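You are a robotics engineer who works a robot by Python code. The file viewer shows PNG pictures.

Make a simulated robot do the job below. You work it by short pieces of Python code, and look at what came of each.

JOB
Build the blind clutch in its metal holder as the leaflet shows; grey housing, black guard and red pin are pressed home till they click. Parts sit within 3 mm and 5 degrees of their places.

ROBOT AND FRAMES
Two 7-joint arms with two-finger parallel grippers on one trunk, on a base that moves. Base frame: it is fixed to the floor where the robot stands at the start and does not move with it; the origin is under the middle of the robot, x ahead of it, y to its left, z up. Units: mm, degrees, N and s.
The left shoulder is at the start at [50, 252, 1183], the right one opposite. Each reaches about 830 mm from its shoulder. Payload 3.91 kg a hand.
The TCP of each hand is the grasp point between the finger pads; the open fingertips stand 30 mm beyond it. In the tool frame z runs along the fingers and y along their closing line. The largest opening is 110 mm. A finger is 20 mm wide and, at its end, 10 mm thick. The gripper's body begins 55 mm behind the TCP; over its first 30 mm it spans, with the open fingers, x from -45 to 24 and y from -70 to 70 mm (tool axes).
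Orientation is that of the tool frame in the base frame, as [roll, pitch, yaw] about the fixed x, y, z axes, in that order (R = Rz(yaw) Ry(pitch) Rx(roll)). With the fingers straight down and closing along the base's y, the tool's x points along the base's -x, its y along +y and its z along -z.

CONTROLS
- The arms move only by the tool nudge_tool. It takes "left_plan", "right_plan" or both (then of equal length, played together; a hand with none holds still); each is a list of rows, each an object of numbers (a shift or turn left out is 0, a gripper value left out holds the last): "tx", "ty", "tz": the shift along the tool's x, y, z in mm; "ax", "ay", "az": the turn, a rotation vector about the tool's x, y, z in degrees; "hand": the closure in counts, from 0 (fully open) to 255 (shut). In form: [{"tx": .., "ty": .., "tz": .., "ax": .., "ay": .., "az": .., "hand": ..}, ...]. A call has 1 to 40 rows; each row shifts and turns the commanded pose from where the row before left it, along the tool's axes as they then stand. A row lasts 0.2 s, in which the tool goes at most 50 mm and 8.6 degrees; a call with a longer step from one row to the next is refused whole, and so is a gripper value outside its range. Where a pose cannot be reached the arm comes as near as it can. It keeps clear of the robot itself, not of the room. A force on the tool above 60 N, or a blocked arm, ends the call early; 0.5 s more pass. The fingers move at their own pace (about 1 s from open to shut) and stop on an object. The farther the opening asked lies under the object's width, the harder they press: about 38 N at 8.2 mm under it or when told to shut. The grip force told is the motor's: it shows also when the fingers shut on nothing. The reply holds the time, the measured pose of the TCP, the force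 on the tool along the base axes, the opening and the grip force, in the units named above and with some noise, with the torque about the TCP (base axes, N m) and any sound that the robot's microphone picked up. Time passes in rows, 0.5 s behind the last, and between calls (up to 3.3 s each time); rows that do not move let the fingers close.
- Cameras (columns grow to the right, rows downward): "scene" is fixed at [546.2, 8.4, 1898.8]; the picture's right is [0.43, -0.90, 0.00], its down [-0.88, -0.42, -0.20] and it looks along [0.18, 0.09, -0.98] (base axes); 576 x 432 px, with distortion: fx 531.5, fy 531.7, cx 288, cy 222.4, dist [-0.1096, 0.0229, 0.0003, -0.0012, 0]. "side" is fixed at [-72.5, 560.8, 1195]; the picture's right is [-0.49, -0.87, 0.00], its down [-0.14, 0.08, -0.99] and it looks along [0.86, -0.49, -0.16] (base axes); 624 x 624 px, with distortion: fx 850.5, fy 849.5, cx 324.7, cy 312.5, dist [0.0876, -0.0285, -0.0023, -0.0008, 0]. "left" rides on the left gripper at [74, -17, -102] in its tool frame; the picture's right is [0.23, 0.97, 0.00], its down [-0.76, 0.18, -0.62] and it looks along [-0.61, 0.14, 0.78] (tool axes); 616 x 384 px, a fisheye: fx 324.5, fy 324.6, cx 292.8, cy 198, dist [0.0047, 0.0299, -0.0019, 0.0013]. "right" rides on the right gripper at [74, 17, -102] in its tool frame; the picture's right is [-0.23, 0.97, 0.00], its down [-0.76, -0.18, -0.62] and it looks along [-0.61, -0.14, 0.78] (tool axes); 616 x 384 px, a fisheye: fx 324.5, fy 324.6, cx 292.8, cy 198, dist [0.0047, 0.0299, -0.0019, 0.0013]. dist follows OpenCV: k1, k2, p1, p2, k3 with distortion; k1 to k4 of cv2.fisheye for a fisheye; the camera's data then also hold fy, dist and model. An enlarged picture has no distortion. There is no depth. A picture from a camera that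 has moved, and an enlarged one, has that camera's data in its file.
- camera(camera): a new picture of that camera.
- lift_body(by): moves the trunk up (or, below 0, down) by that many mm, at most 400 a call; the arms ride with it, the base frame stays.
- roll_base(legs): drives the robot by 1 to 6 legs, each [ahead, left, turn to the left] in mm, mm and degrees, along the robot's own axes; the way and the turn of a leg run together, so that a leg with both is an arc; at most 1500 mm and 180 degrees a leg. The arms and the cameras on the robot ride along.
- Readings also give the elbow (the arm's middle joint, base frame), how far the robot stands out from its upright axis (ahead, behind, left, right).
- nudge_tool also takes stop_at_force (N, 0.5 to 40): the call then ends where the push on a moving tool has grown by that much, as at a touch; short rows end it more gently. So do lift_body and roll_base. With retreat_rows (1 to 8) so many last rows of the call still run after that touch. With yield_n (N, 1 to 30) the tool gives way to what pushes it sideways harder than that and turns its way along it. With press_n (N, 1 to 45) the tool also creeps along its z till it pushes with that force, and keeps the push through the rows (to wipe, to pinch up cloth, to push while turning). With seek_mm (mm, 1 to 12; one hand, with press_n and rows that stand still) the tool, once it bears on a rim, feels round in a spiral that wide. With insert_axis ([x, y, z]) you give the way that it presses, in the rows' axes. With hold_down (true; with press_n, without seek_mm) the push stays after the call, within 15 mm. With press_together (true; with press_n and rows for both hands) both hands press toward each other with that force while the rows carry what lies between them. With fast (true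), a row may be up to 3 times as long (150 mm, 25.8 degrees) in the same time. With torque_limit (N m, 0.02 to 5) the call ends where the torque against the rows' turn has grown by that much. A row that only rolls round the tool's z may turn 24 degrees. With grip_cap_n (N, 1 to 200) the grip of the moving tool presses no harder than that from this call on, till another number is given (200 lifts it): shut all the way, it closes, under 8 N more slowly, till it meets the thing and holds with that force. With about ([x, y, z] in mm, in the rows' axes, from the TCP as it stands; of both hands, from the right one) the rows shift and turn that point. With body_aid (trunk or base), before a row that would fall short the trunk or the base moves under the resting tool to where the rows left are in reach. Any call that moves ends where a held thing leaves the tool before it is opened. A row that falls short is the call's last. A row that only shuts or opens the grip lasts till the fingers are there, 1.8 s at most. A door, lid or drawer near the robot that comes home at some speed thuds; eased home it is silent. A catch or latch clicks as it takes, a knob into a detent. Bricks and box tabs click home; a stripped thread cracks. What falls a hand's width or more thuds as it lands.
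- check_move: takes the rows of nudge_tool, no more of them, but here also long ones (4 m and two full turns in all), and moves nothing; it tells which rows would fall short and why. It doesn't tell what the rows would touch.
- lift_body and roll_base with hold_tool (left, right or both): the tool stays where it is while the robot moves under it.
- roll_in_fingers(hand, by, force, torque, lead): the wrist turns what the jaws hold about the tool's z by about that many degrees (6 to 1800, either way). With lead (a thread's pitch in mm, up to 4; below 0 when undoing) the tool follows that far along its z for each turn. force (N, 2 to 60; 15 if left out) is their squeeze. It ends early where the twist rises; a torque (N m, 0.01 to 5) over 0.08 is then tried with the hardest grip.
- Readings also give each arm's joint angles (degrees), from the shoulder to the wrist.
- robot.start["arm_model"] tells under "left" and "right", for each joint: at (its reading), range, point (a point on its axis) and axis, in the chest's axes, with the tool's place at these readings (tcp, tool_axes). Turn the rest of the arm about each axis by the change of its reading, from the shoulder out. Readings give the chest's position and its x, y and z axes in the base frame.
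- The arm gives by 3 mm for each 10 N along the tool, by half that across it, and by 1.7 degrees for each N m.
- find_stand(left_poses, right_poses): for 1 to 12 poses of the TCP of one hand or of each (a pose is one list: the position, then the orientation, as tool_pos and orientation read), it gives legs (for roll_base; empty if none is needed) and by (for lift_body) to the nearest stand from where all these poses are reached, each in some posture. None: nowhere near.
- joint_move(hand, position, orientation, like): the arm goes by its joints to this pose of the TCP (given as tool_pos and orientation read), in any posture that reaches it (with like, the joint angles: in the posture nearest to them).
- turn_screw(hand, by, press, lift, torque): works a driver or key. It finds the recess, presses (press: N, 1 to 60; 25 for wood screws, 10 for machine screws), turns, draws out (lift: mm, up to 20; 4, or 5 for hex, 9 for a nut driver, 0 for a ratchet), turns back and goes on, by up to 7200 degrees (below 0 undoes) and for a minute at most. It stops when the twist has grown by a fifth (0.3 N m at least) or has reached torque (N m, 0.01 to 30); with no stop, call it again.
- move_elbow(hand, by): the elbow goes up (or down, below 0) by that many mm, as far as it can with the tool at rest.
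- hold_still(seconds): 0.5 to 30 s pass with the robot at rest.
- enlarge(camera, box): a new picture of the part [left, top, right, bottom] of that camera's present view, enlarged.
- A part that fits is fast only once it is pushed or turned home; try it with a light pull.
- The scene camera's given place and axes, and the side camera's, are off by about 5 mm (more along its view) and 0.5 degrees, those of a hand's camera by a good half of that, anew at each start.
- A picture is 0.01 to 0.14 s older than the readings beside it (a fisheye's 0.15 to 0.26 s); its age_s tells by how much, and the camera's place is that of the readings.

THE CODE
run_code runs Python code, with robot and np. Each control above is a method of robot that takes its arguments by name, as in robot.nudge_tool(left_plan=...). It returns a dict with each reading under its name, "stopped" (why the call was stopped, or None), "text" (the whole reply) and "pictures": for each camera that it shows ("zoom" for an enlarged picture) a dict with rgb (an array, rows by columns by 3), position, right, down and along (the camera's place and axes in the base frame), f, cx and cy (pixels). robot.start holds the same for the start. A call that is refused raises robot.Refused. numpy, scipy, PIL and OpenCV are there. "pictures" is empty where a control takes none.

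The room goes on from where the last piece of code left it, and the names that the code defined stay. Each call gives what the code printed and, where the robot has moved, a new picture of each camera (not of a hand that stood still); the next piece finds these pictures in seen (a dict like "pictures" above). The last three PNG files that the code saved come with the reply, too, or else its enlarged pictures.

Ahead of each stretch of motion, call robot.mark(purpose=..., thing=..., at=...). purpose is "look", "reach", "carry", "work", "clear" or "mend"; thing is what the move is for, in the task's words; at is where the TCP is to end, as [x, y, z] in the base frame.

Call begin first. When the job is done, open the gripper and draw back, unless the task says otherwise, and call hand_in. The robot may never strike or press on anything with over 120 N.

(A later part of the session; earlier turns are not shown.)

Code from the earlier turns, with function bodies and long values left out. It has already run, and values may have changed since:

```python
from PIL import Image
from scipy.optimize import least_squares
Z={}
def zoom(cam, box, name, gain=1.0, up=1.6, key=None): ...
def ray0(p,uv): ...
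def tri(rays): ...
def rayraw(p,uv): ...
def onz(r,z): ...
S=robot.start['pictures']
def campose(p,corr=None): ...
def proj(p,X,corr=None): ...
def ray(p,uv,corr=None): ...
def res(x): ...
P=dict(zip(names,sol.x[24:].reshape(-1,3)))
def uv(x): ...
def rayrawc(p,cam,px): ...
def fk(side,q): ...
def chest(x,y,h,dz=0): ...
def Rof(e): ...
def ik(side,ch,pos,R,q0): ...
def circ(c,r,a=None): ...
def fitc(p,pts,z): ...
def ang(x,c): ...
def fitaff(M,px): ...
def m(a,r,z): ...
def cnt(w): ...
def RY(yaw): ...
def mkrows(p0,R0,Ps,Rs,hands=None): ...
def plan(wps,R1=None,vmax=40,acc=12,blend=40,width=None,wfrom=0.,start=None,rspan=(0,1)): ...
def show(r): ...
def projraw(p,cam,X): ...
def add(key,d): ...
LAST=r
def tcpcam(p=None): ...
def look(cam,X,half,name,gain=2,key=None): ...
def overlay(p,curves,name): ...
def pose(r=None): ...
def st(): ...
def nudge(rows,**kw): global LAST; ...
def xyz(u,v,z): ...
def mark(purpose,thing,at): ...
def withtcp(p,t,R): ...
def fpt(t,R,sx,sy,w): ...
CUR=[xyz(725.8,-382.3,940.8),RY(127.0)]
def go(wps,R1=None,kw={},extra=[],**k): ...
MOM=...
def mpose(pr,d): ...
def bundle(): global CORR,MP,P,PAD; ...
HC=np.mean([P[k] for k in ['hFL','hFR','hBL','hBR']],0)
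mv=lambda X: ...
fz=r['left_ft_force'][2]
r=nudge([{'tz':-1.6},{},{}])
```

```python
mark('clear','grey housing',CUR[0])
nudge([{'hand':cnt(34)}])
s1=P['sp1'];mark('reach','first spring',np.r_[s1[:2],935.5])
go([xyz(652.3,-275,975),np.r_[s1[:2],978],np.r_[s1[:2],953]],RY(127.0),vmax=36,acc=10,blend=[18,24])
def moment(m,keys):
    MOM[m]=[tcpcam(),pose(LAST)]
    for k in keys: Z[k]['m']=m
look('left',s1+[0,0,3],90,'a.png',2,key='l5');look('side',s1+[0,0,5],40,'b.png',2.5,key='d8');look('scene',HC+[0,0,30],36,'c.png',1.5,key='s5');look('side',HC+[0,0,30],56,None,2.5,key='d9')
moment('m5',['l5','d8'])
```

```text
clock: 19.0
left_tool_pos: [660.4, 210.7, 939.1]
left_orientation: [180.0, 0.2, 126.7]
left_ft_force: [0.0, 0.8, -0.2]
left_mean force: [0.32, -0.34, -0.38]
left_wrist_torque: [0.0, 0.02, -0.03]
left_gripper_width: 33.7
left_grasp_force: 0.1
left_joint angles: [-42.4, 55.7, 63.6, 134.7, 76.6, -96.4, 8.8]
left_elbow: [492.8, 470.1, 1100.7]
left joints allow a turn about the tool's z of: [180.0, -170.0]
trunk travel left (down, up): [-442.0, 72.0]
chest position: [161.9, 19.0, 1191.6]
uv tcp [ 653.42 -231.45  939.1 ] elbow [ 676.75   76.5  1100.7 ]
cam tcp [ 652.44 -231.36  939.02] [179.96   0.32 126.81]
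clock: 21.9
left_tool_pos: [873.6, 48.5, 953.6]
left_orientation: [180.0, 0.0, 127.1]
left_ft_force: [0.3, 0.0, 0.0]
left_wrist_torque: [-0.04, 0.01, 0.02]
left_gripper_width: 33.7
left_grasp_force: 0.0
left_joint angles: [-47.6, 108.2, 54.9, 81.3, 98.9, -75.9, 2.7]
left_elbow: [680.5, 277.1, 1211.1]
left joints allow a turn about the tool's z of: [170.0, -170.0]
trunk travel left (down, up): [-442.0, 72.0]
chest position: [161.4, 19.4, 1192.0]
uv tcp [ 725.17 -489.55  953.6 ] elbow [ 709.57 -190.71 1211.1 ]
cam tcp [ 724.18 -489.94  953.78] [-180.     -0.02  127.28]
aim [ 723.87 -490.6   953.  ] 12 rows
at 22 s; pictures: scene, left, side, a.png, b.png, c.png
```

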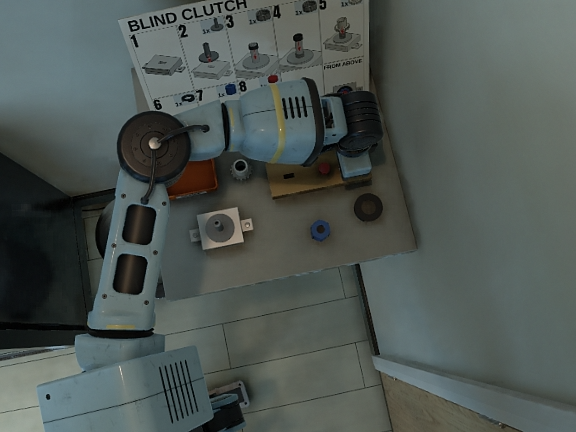

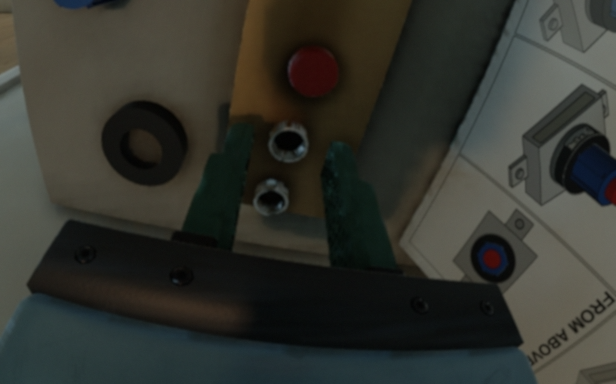

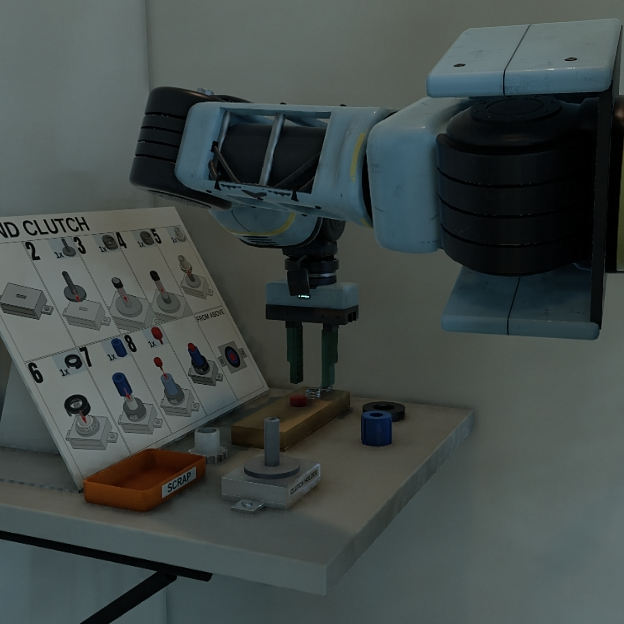

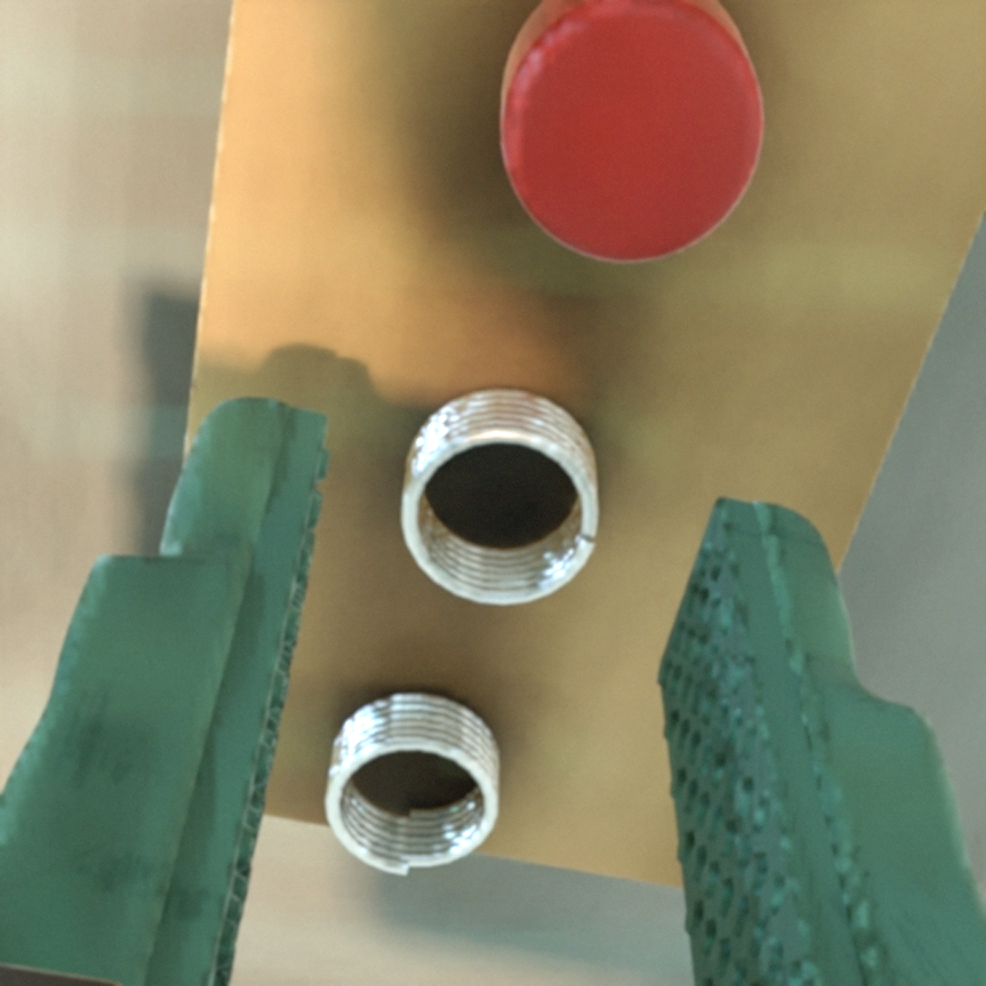

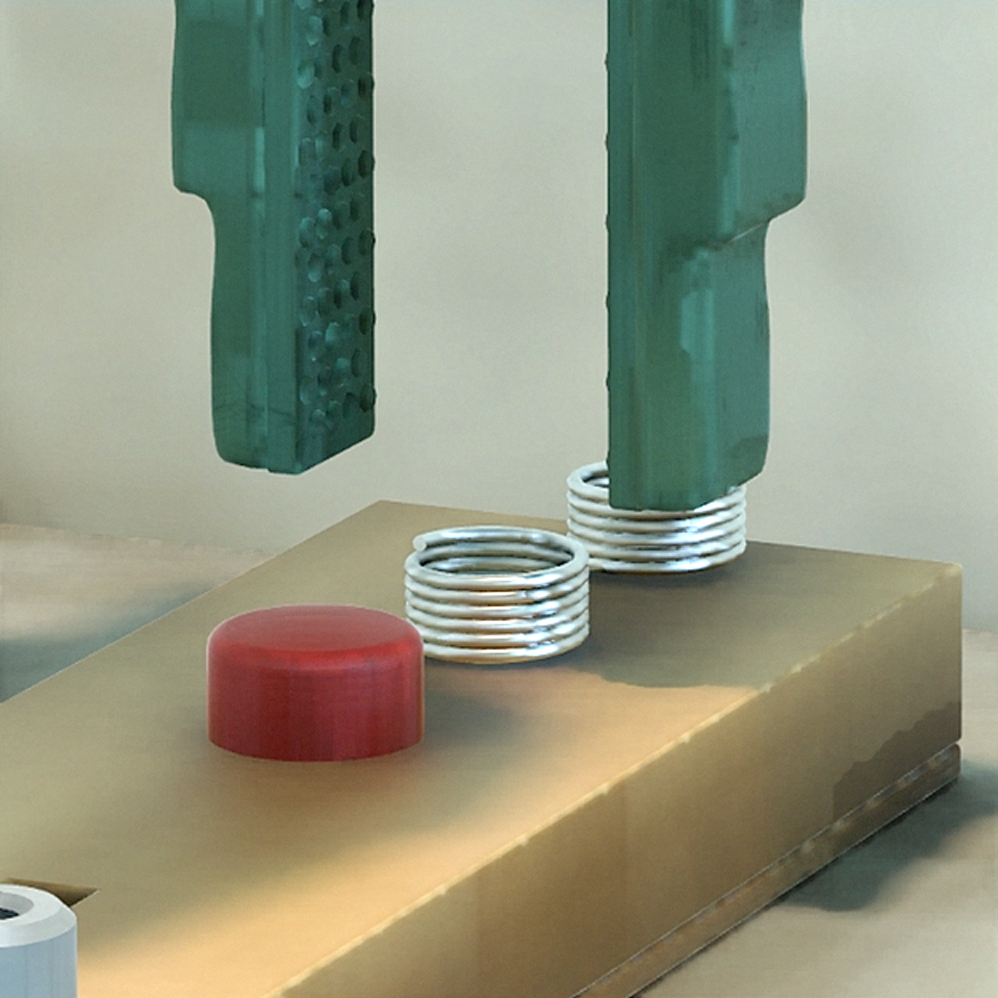

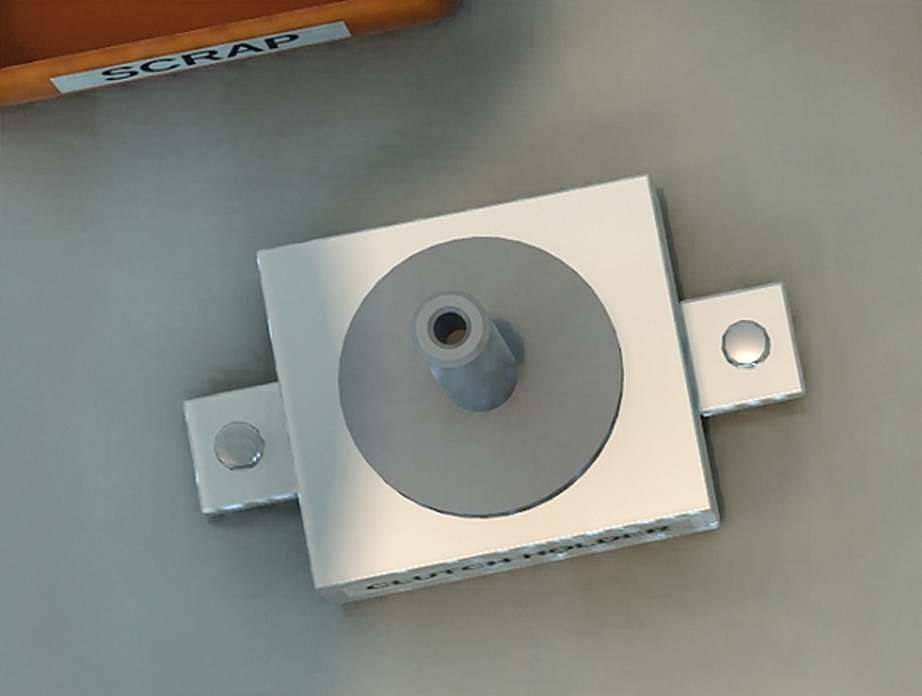

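```python
def Rnow(): return mpose([tcpcam(),pose(LAST)],np.zeros(6))
def locate(lk,lpts,dk,fpts,w):
    t0,R=Rnow()
    def f(x):
        q=withtcp(Z[lk],x,R)
        return np.concatenate([proj(q,X)-px for X,px in lpts]+[proj(Z[dk],fpt(x,R,sx,sy,w))-px for px,sx,sy in fpts]+[(x-t0)*1.5])
    s=least_squares(f,t0);print('tcp',uv(s.x),'aim',uv(CUR[0]),'res',s.fun);return s.x,R
t,R=locate('l5',[(P['sp1'],(500,519)),(P['sp2'],(411,803))],'d8',[((299,474),1,1),((375,432),-1,1),((610,508),1,-1)],33.7)
q=withtcp(Z['l5'],t,R)
print(proj(q,fpt(t,R,1,-1,33.7))-(327,413),proj(q,fpt(t,R,1,1,33.7))-(719,497),proj(q,fpt(t,R,-1,1,33.7))-(658,680))
cv=[circ(P['sp1']-[0,0,.7],9.5),circ(P['sp1']-[0,0,9],9.5),circ(P['sp2']-[0,0,.2],9.5),circ(P['sp2']-[0,0,8.5],9.5),circ(P['red']-[0,0,1.2],11),circ(P['red']-[0,0,11],11)]
overlay(q,cv,'a.png');overlay(Z['d8'],cv,'b.png')
PT=onz(ray(Z['s5'],(450,328)),954.2);print(uv(PT));overlay(Z['d9'],[circ(PT,6.2),circ(PT-[0,0,47],28),circ(PT-[0,0,47],7.5)],'c.png')
```

```text
tcp [ 723.61 -488.69  953.59] aim [ 723.87 -490.6   953.  ] res [ 2.01 -0.93  0.83 -0.48 -2.98  0.47  0.43  0.5  -0.64 -0.1  -2.23  0.29 -0.15]
[0.84 1.2 ] [-0.19 -0.89] [ 0.76 -8.77]
[ 652.37 -233.41  954.2 ]
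at 22 s; pictures: a.png, b.png, c.png
```

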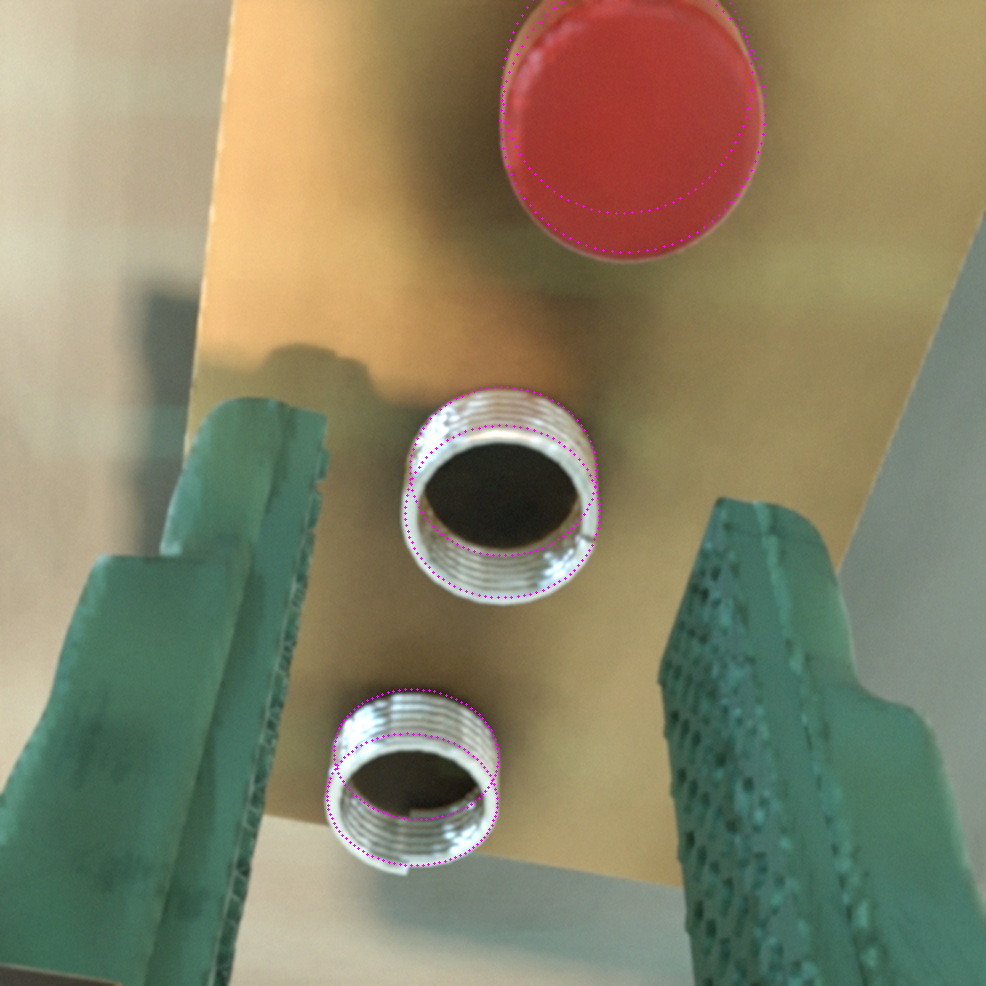

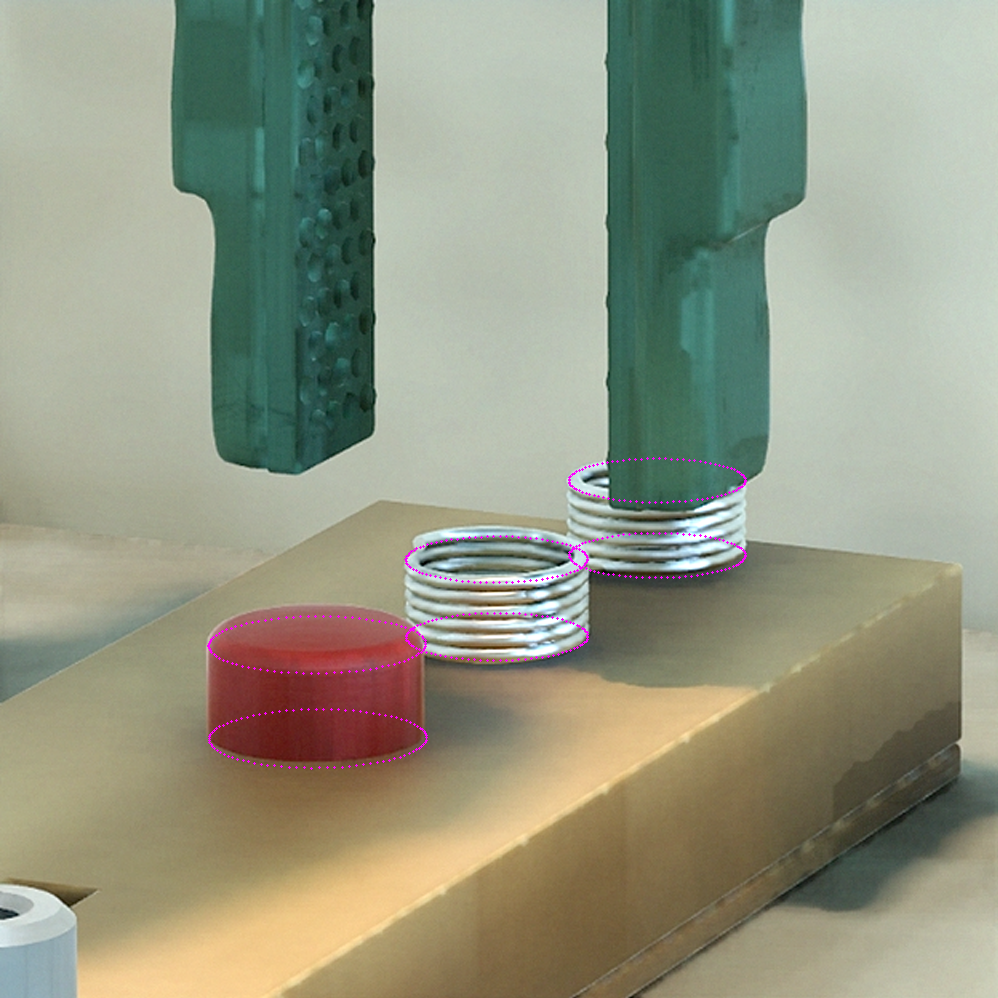

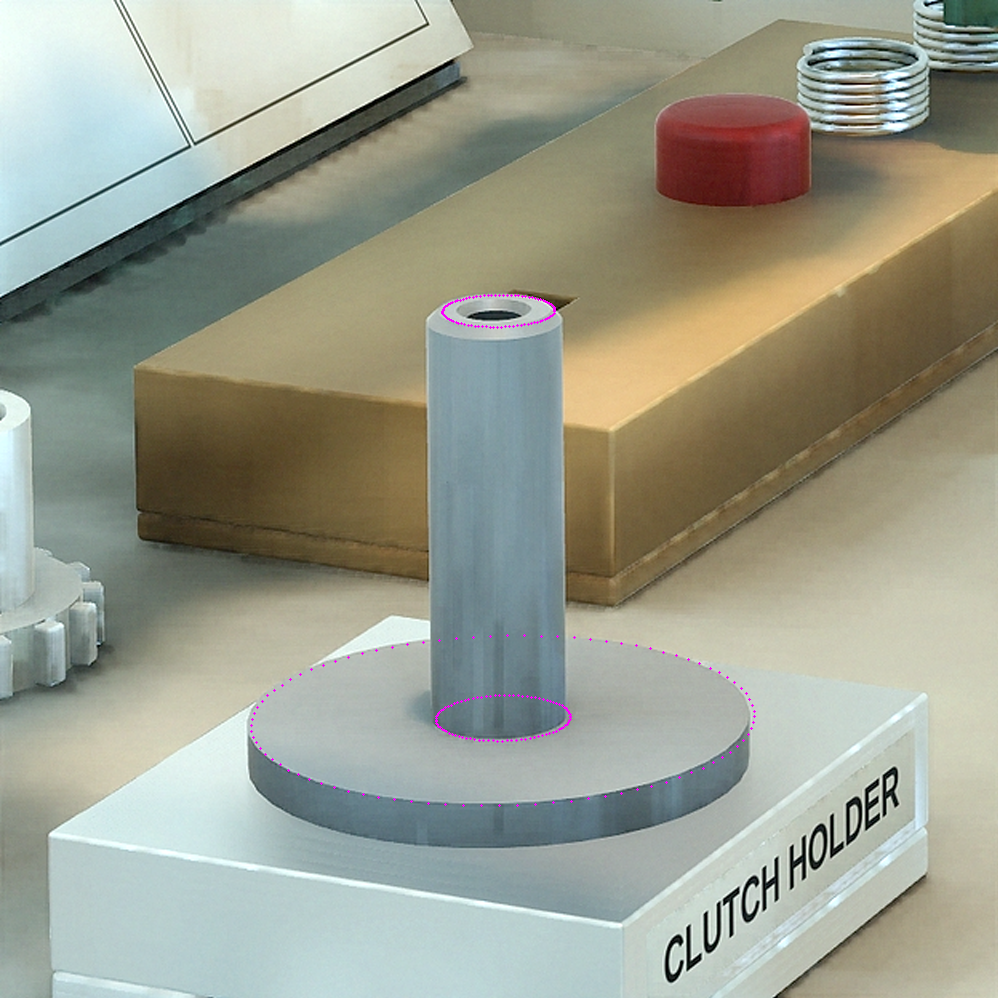

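```python
PT=xyz(652.7,-233.1,954.2)
CUR[:]=[t,R]
go([xyz(723.7,-490.8,935.8)],RY(127.0),vmax=10,acc=6,extra=[{'hand':255}],kw=dict(grip_cap_n=14))
look('left',s1+[0,0,-4],70,None,2,key='l6')
if 16<LAST['left_gripper_width']<21:
    mark('carry','first spring',np.r_[PT[:2],939.5])
    go([CUR[0]+[0,0,45],PT+xyz(8,-30,44),PT+[0,0,44],PT+[0,0,36]],vmax=32,acc=8,blend=[28,30,8])
    look('left',PT+[0,0,6],70,'a.png',2,key='l7');look('side',PT+[0,0,5],40,'b.png',2.5,key='d10');Image.fromarray(Z['l6']['im']).save('c.png')
```

```text
clock: 24.7
left_tool_pos: [876.0, 47.7, 934.7]
left_orientation: [180.0, 0.2, 126.7]
left_ft_force: [-0.6, 0.1, 0.7]
left_wrist_torque: [0.01, -0.03, 0.01]
left_gripper_width: 18.9
left_grasp_force: 11.4
left_joint angles: [-49.7, 109.0, 54.0, 80.2, 99.4, -73.0, 1.8]
left_elbow: [682.0, 270.4, 1208.9]
left joints allow a turn about the tool's z of: [170.0, -170.0]
trunk travel left (down, up): [-442.0, 72.0]
chest position: [161.5, 19.5, 1192.0]
uv tcp [ 726.6  -491.63  934.7 ] elbow [ 706.72 -196.95 1208.9 ]
cam tcp [ 724.83 -492.39  935.77] [-180.      0.13  126.75]
aim [ 723.7 -490.8  935.8] 5 rows
clock: 28.0
left_tool_pos: [663.7, 209.1, 990.1]
left_orientation: [180.0, 0.2, 126.6]
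left_ft_force: [-0.3, 0.5, -1.2]
left_wrist_torque: [0.0, -0.01, 0.03]
left_gripper_width: 18.9
left_grasp_force: 11.5
left_joint angles: [-40.7, 58.0, 73.0, 135.1, 84.6, -104.5, 10.3]
left_elbow: [504.9, 462.2, 1103.0]
left joints allow a turn about the tool's z of: [180.0, -160.0]
trunk travel left (down, up): [-442.0, 72.0]
chest position: [161.9, 19.1, 1190.6]
uv tcp [ 655.08 -234.72  990.1 ] elbow [ 681.61   62.89 1103.  ]
cam tcp [ 653.96 -235.49  990.89] [179.98   0.06 126.72]
aim [ 652.7 -233.1  990.2] 14 rows
at 28 s; pictures: scene, left, side, a.png, b.png, c.png
```

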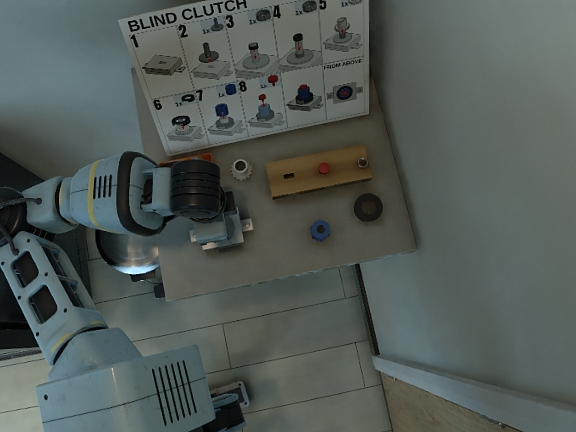

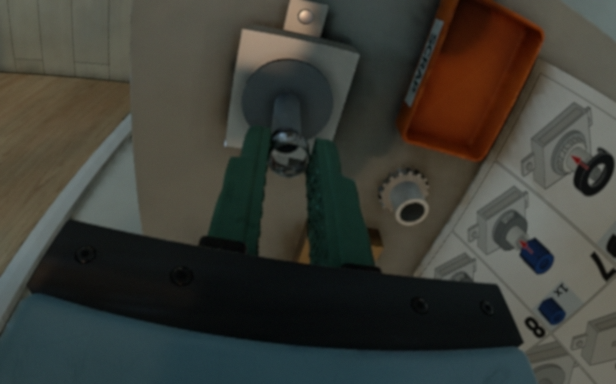

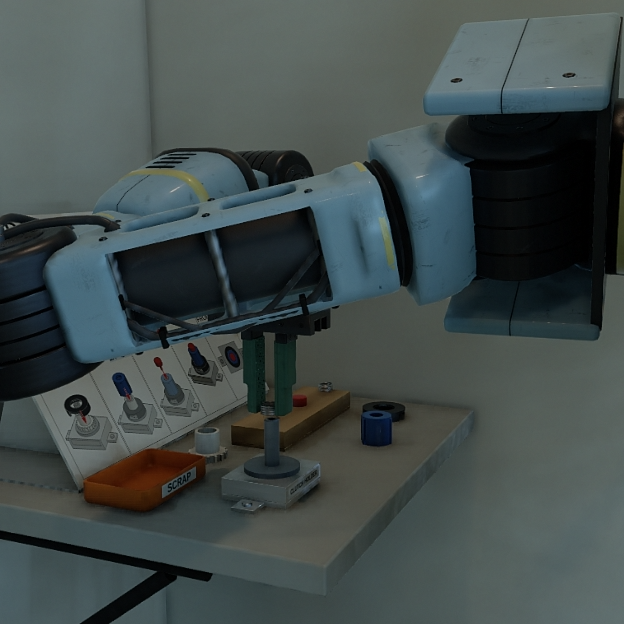

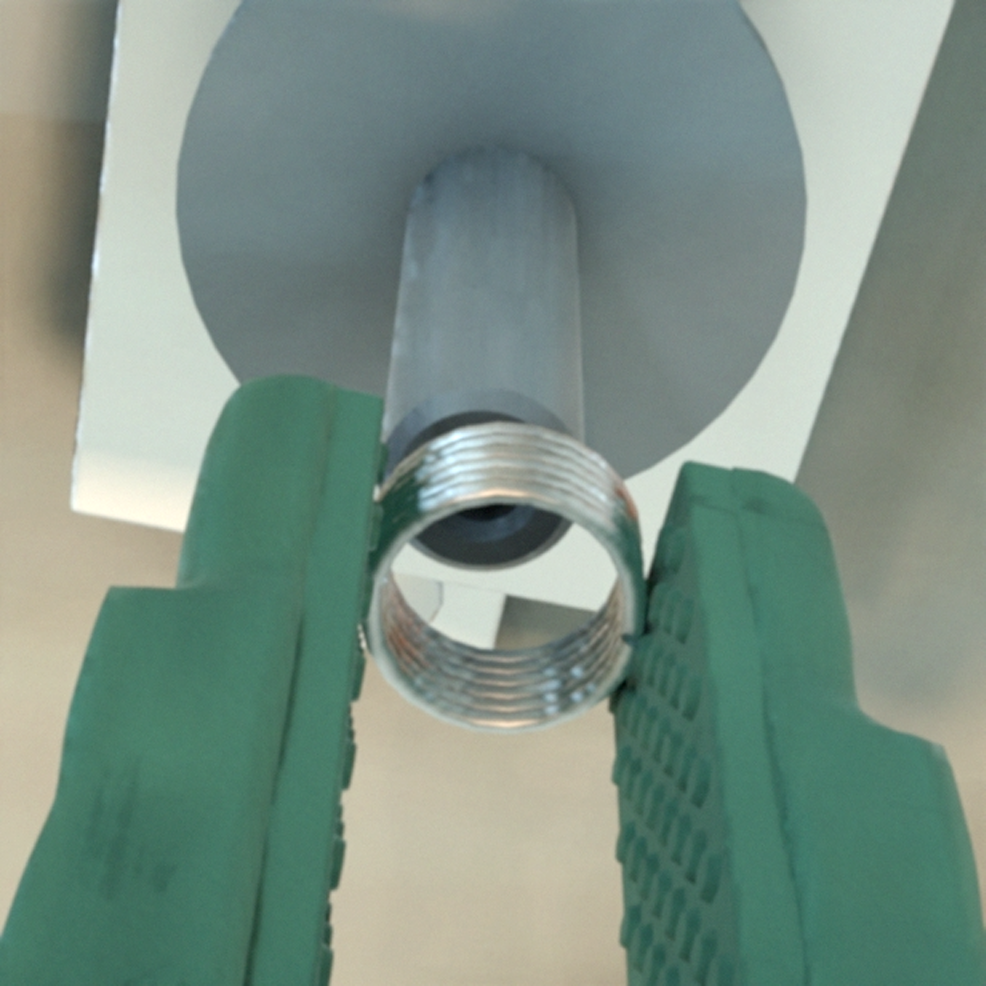

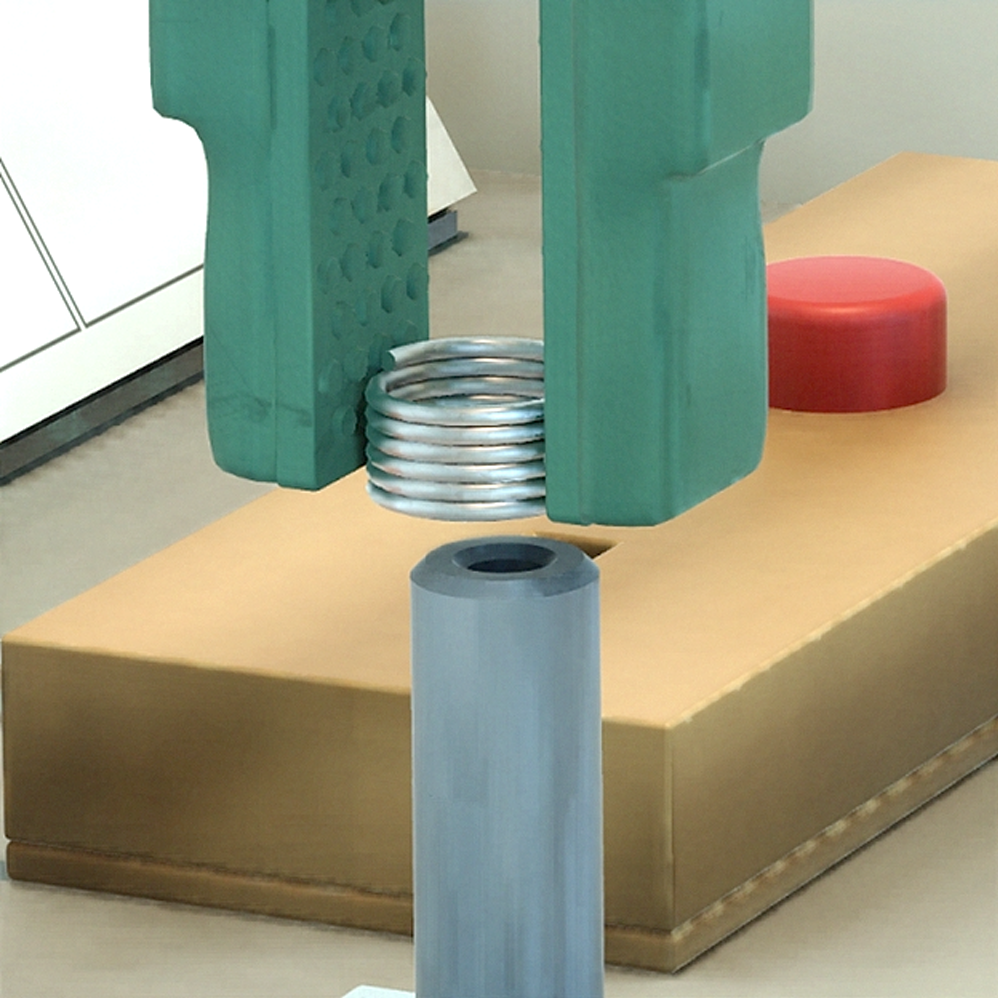

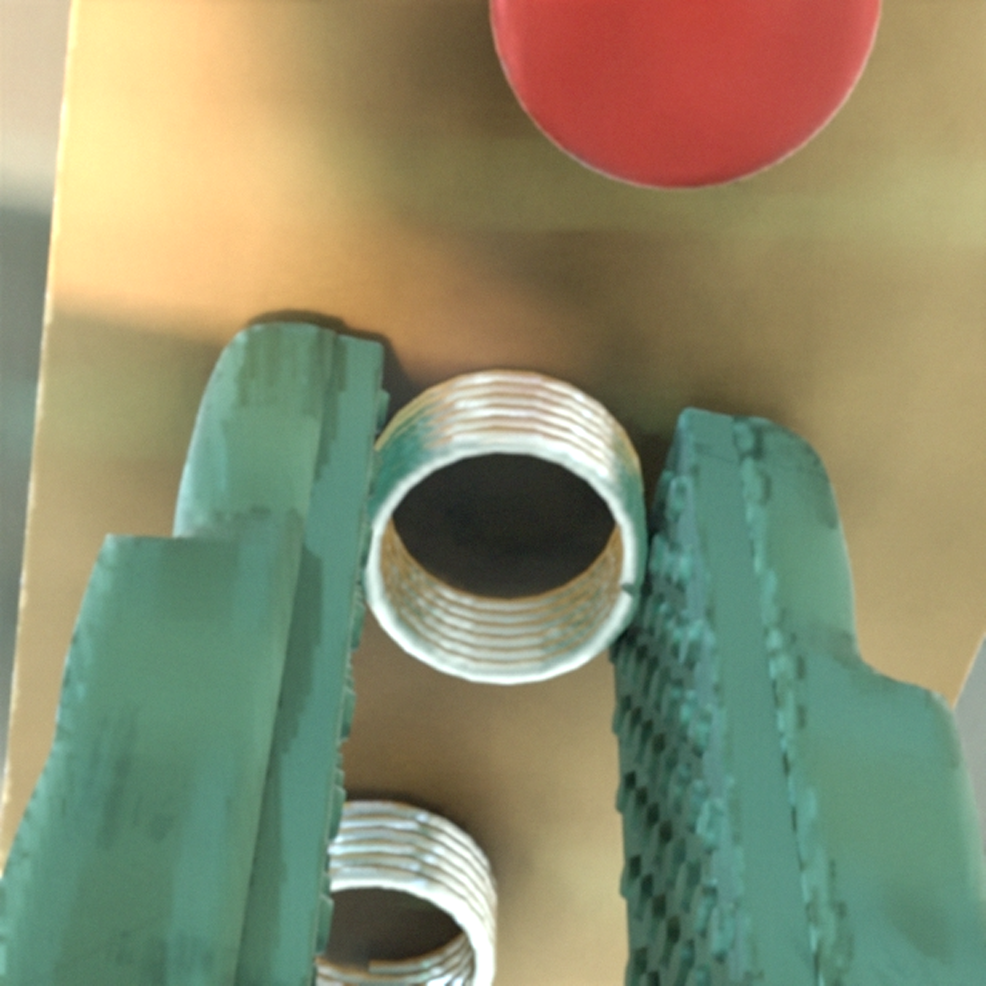

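```python
def bbox(p,c,rings):
    q=np.concatenate([proj(p,circ(c+[0,0,dz],r,np.arange(0,360,2))) for dz,r in rings]);return np.r_[q.min(0),q.max(0)]
def bres(p,c,rings,b):
    e=bbox(p,c,rings);return [e[i]-b[i] for i in range(4) if b[i] is not None]
def locate2(lk,stat,dk,fpts,w,lpts=[]):
    t0,R=Rnow()
    def f(x):
        q=withtcp(Z[lk],x,R)
        return np.concatenate([bres(q,c,rg,b) for c,rg,b in stat]+[proj(q,X)-px for X,px in lpts]+[proj(Z[dk],fpt(x,R,sx,sy,w))-px for px,sx,sy in fpts]+[(x-t0)*1.5])
    s=least_squares(f,t0);print('tcp',uv(s.x),'aim',uv(CUR[0]),'res',s.fun);return s.x,R
def fitpart(c0,views):
    s=least_squares(lambda c:np.concatenate([bres(p,c,rg,b) for p,rg,b in views]),c0);print('part',uv(s.x),'res',s.fun);return s.x
POSTR=[(0,6.2),(-1.3,7.5)]
t,R=locate2('l7',[(PT,POSTR,(385,390,584,570)),(PT,[(-47,28)],(176,None,807,None))],'d10',[((316,491),1,1),((548,522),1,-1)],18.9,[(P['hFR'],(71,510))])
q=withtcp(Z['l7'],t,R)
SPR=[(.5,8.9),(1.2,9.55),(9.3,9.55),(10,8.9)]
c=fitpart(t-[0,0,32],[(q,SPR,(367,422,643,731)),(Z['d10'],SPR,(365,336,None,520))])
print('offset',uv(PT-c),'in hand',uv(c-t))
cv=[circ(c+[0,0,dz],r) for dz,r in SPR[1:3]]+[circ(PT+[0,0,dz],r) for dz,r in POSTR+[(-47,7.5),(-47,28)]]
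overlay(q,cv,'a.png');overlay(Z['d10'],cv,'b.png')
```

```text
tcp [ 654.47 -233.9   990.69] aim [ 652.7 -233.1  990.2] res [-5.38 -3.1   3.35  1.99  0.69  2.54  1.51  1.52 -2.25  0.32  0.37 -0.72 -1.15  1.39  0.29]
part [ 654.59 -233.8   959.29] res [-5.37  3.15  4.57 -2.68 -1.    3.38 -2.69]
offset [-1.89  0.7  -5.09] in hand [  0.12   0.1  -31.4 ]
at 28 s; pictures: a.png, b.png
```

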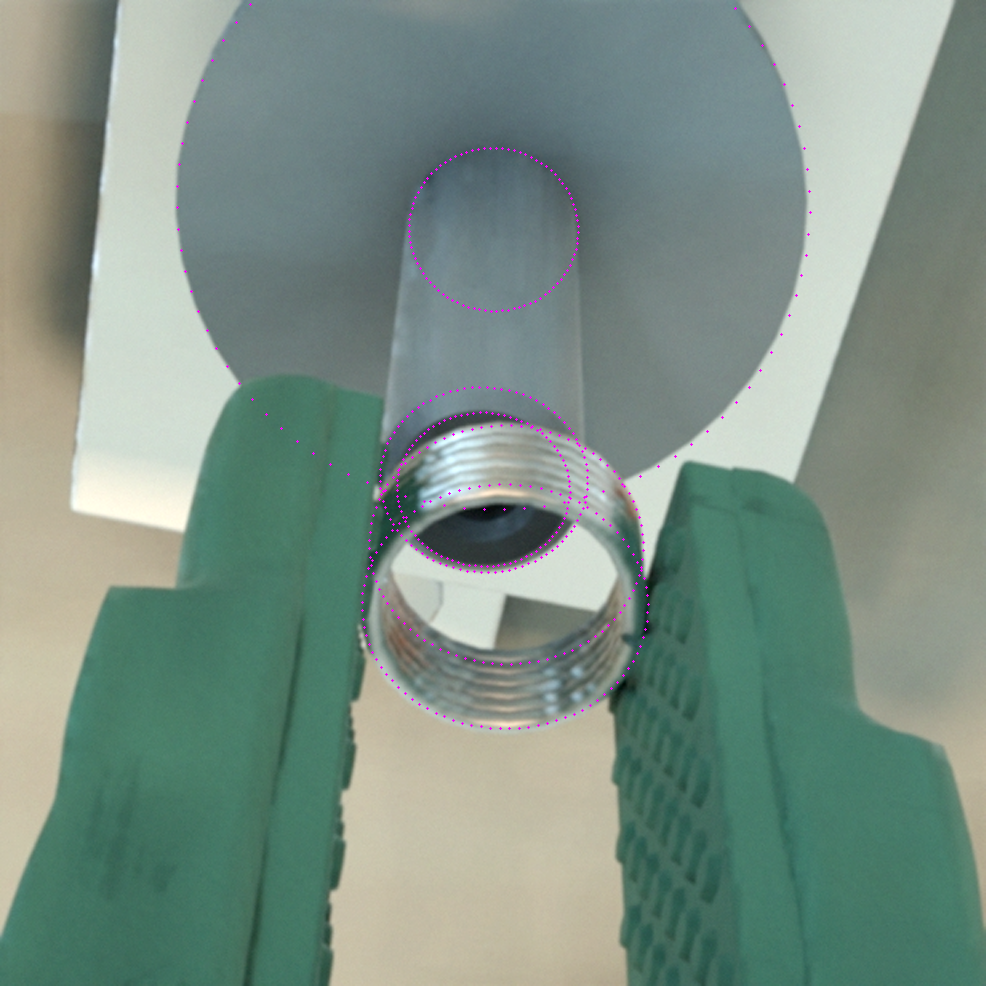

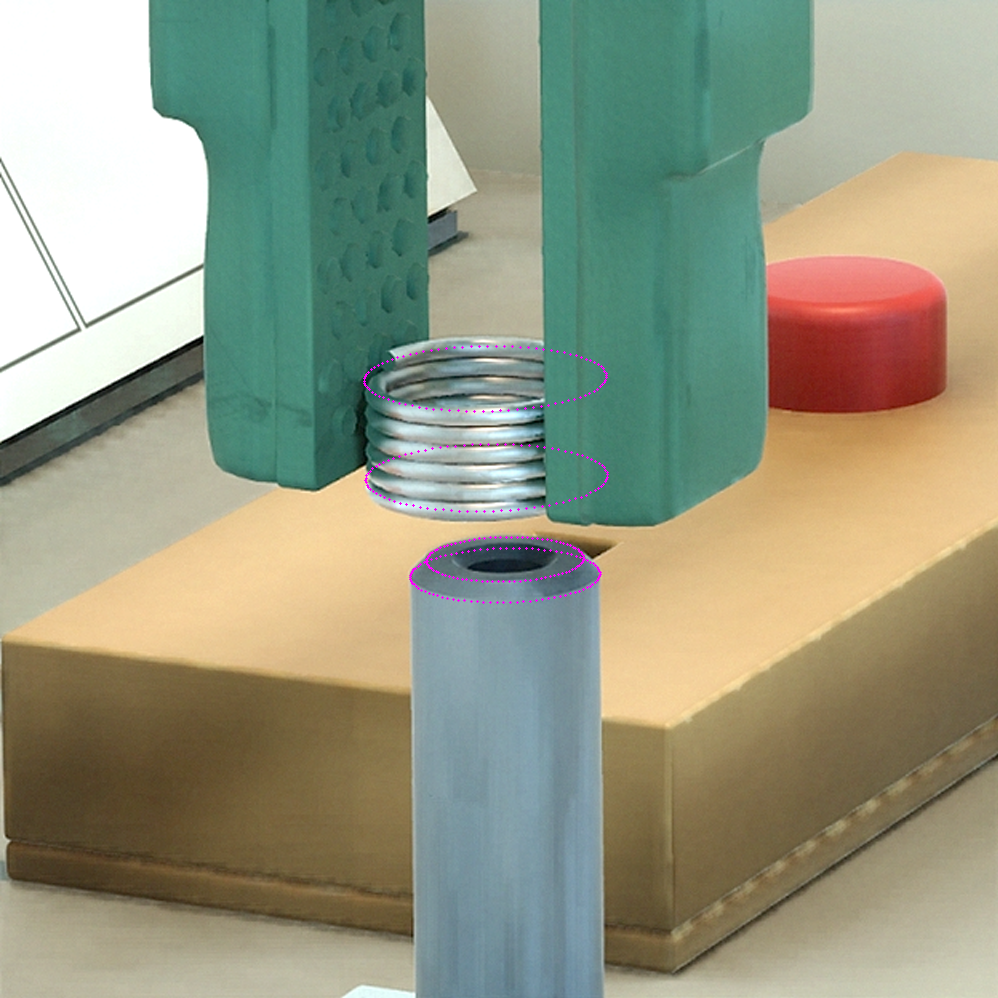

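```python
CUR[:]=[t,R]
a=t+xyz(-1.85,.7,-2)
go([a,a+[0,0,-49.8]],R,vmax=5,acc=3,blend=.5,kw=dict(stop_at_force=4))
look('left',PT+[0,0,-35],80,'a.png',2,key='l8');look('side',PT+[0,0,-25],45,'b.png',2.5,key='d11')
```

```text
clock: 31.2
left_tool_pos: [660.9, 209.2, 938.8]
left_orientation: [180.0, 0.2, 126.5]
left_ft_force: [0.4, -0.2, -0.5]
left_wrist_torque: [0.01, -0.01, -0.02]
left_gripper_width: 18.9
left_grasp_force: 11.4
left_joint angles: [-42.1, 56.2, 63.5, 134.5, 76.8, -96.5, 9.1]
left_elbow: [494.4, 465.6, 1099.0]
left joints allow a turn about the tool's z of: [180.0, -160.0]
trunk travel left (down, up): [-442.0, 73.0]
chest position: [161.8, 19.1, 1190.6]
stopped in row 12 (left hand): the force on the tool changed by as much as was asked; the commanded pose now lies on the row's line, as far along as the tool got
uv tcp [ 652.91 -232.95  938.8 ] elbow [ 675.31   71.95 1099.  ]
cam tcp [ 651.4  -234.88  937.92] [-179.95    0.18  126.79]
aim [ 652.62 -233.2   938.89] 12 rows
at 31 s; pictures: scene, left, side, a.png, b.png
```

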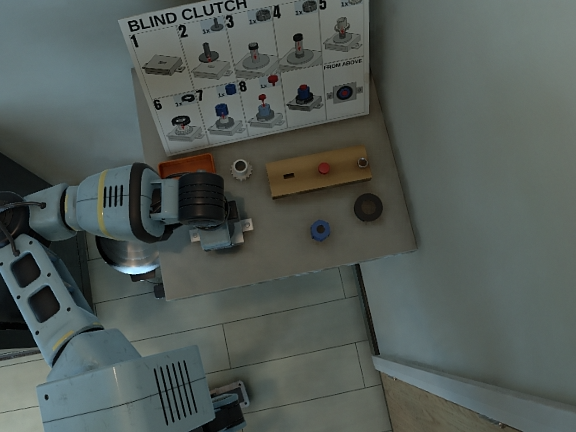

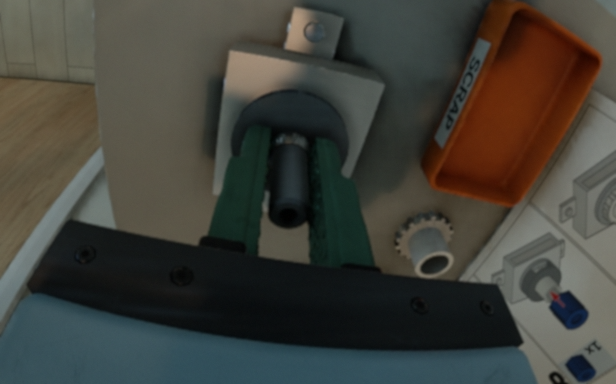

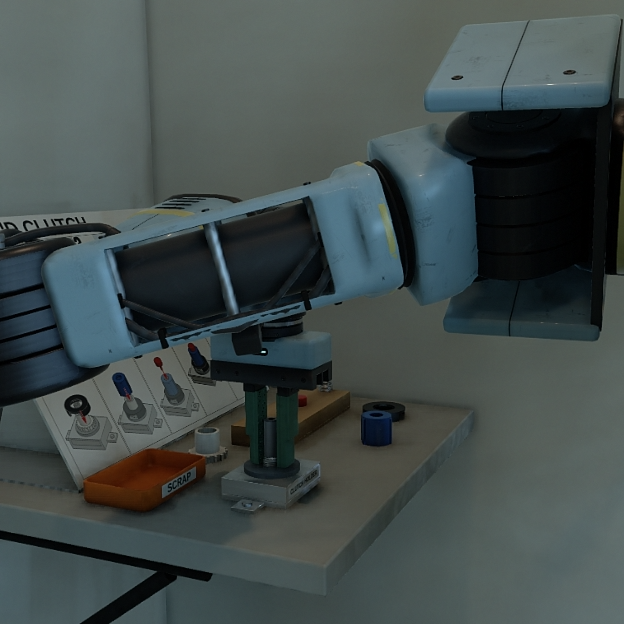

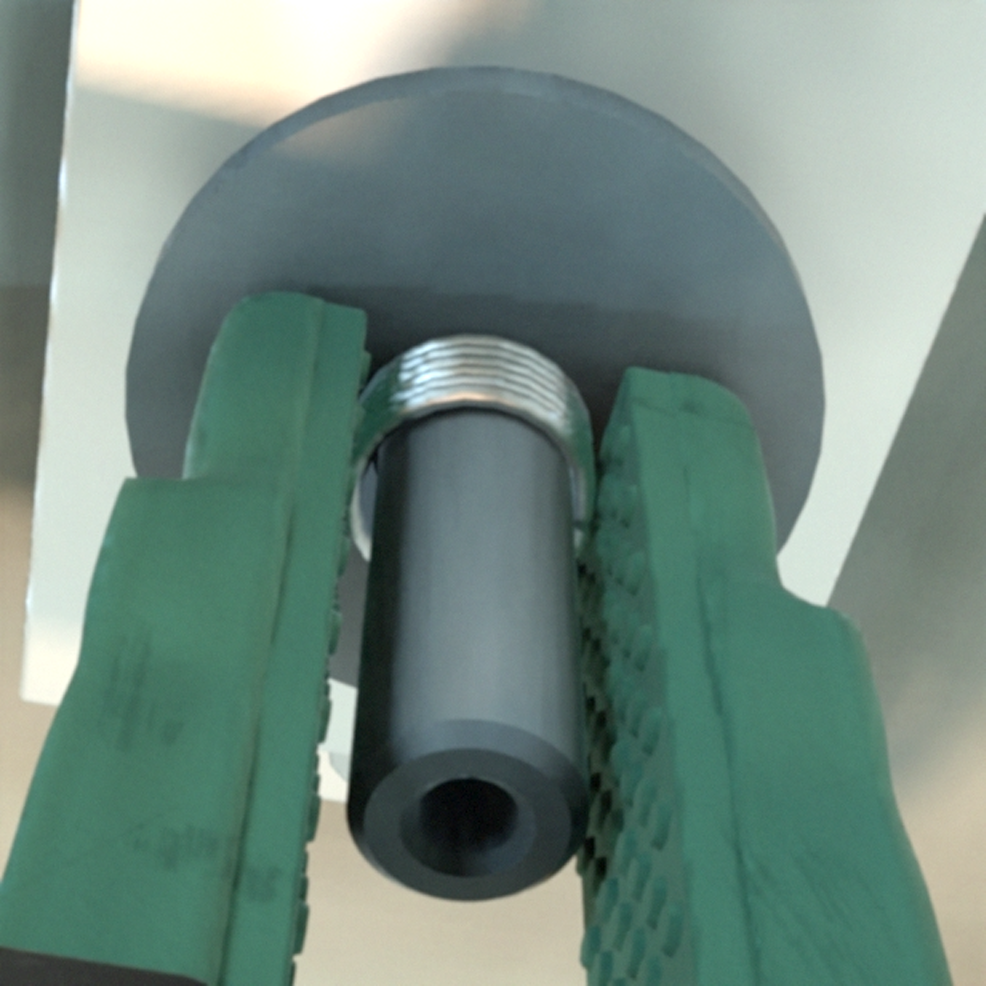

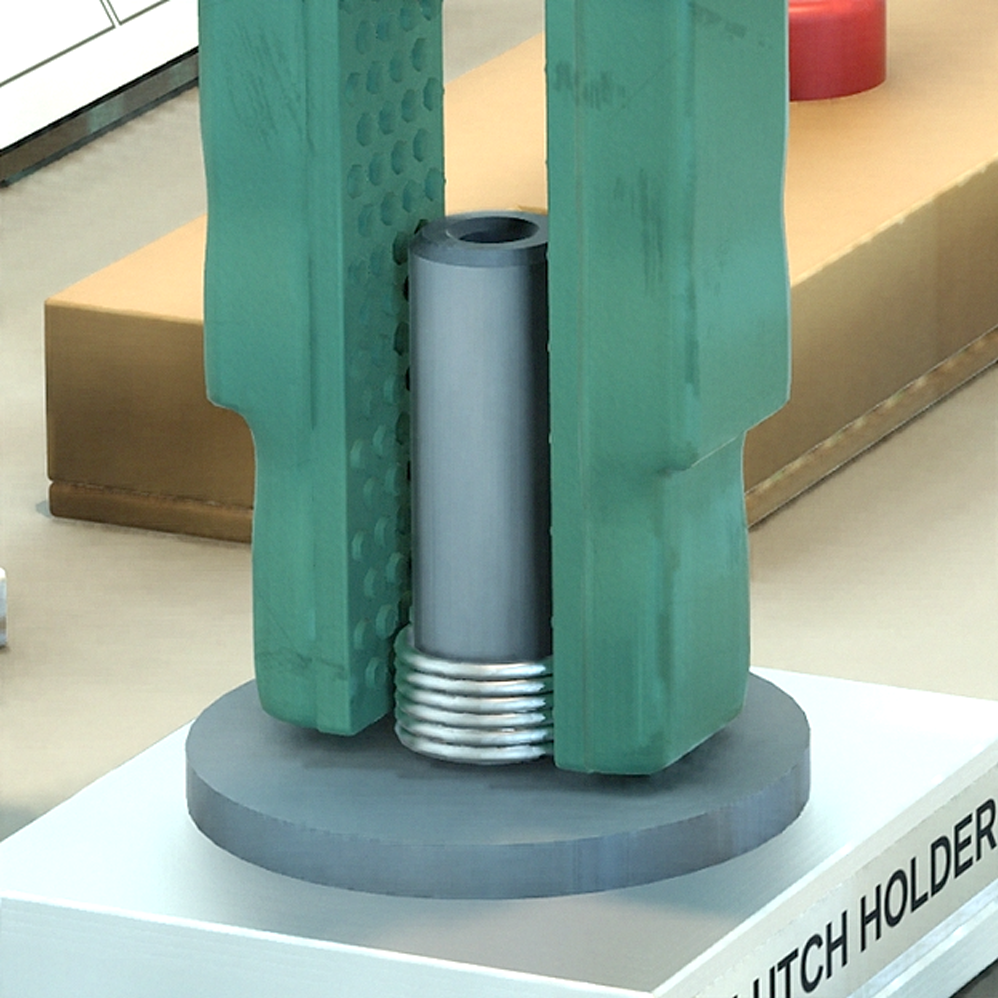

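```python
e=uv(onz(rayrawc(S['scene'],'scene',(384,125)),1140));print('wrist edge at spring 1',e);assert e[1]-40>-598
CUR[0]=xyz(652.5,-233.3,938.6)
mark('clear','first spring',CUR[0])
nudge([{'hand':cnt(34)}])
s2=P['sp2'];mark('reach','second spring',np.r_[s2[:2],935.5])
go([xyz(652.5,-275,975),np.r_[s2[:2],978],np.r_[s2[:2],953]],RY(127.0),vmax=36,acc=10,blend=[18,24])
look('left',s2+[0,0,3],90,'a.png',2,key='l9');look('side',s2+[0,0,5],40,'b.png',2.5,key='d12');look('left',P['guard'],60,'c.png',5,key='l10')
```

```text
wrist edge at spring 1 [ 708.73 -527.12 1140.  ]
clock: 31.7
left_tool_pos: [660.9, 209.1, 938.8]
left_orientation: [180.0, 0.2, 126.5]
left_ft_force: [0.5, -1.2, 0.1]
left_mean force: [-0.12, -0.2, 0.1]
left_wrist_torque: [0.0, 0.0, -0.03]
left_gripper_width: 33.9
left_grasp_force: 0.0
left_joint angles: [-42.1, 56.2, 63.5, 134.5, 76.8, -96.5, 9.1]
left_elbow: [494.4, 465.6, 1099.0]
left joints allow a turn about the tool's z of: [180.0, -160.0]
trunk travel left (down, up): [-442.0, 73.0]
chest position: [161.9, 19.1, 1190.6]
uv tcp [ 652.85 -233.03  938.8 ] elbow [ 675.31   71.95 1099.  ]
cam tcp [ 651.39 -234.89  937.93] [-179.95    0.19  126.79]
clock: 34.7
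left_tool_pos: [895.4, 14.9, 952.7]
left_orientation: [-179.9, 0.0, 127.2]
left_ft_force: [1.0, 0.3, -0.1]
left_wrist_torque: [-0.03, 0.01, 0.02]
left_gripper_width: 33.9
left_grasp_force: 0.0
left_joint angles: [-49.6, 116.0, 54.4, 71.8, 104.0, -74.8, -0.4]
left_elbow: [691.5, 233.9, 1215.9]
left joints allow a turn about the tool's z of: [170.0, -170.0]
trunk travel left (down, up): [-442.0, 73.0]
chest position: [163.1, 19.1, 1189.2]
uv tcp [ 722.22 -529.49  952.7 ] elbow [ 692.22 -231.77 1215.9 ]
cam tcp [ 722.06 -529.62  954.09] [-179.87   -0.13  127.17]
aim [ 721.9  -528.34  953.  ] 13 rows
at 35 s; pictures: scene, left, side, a.png, b.png, c.png
```

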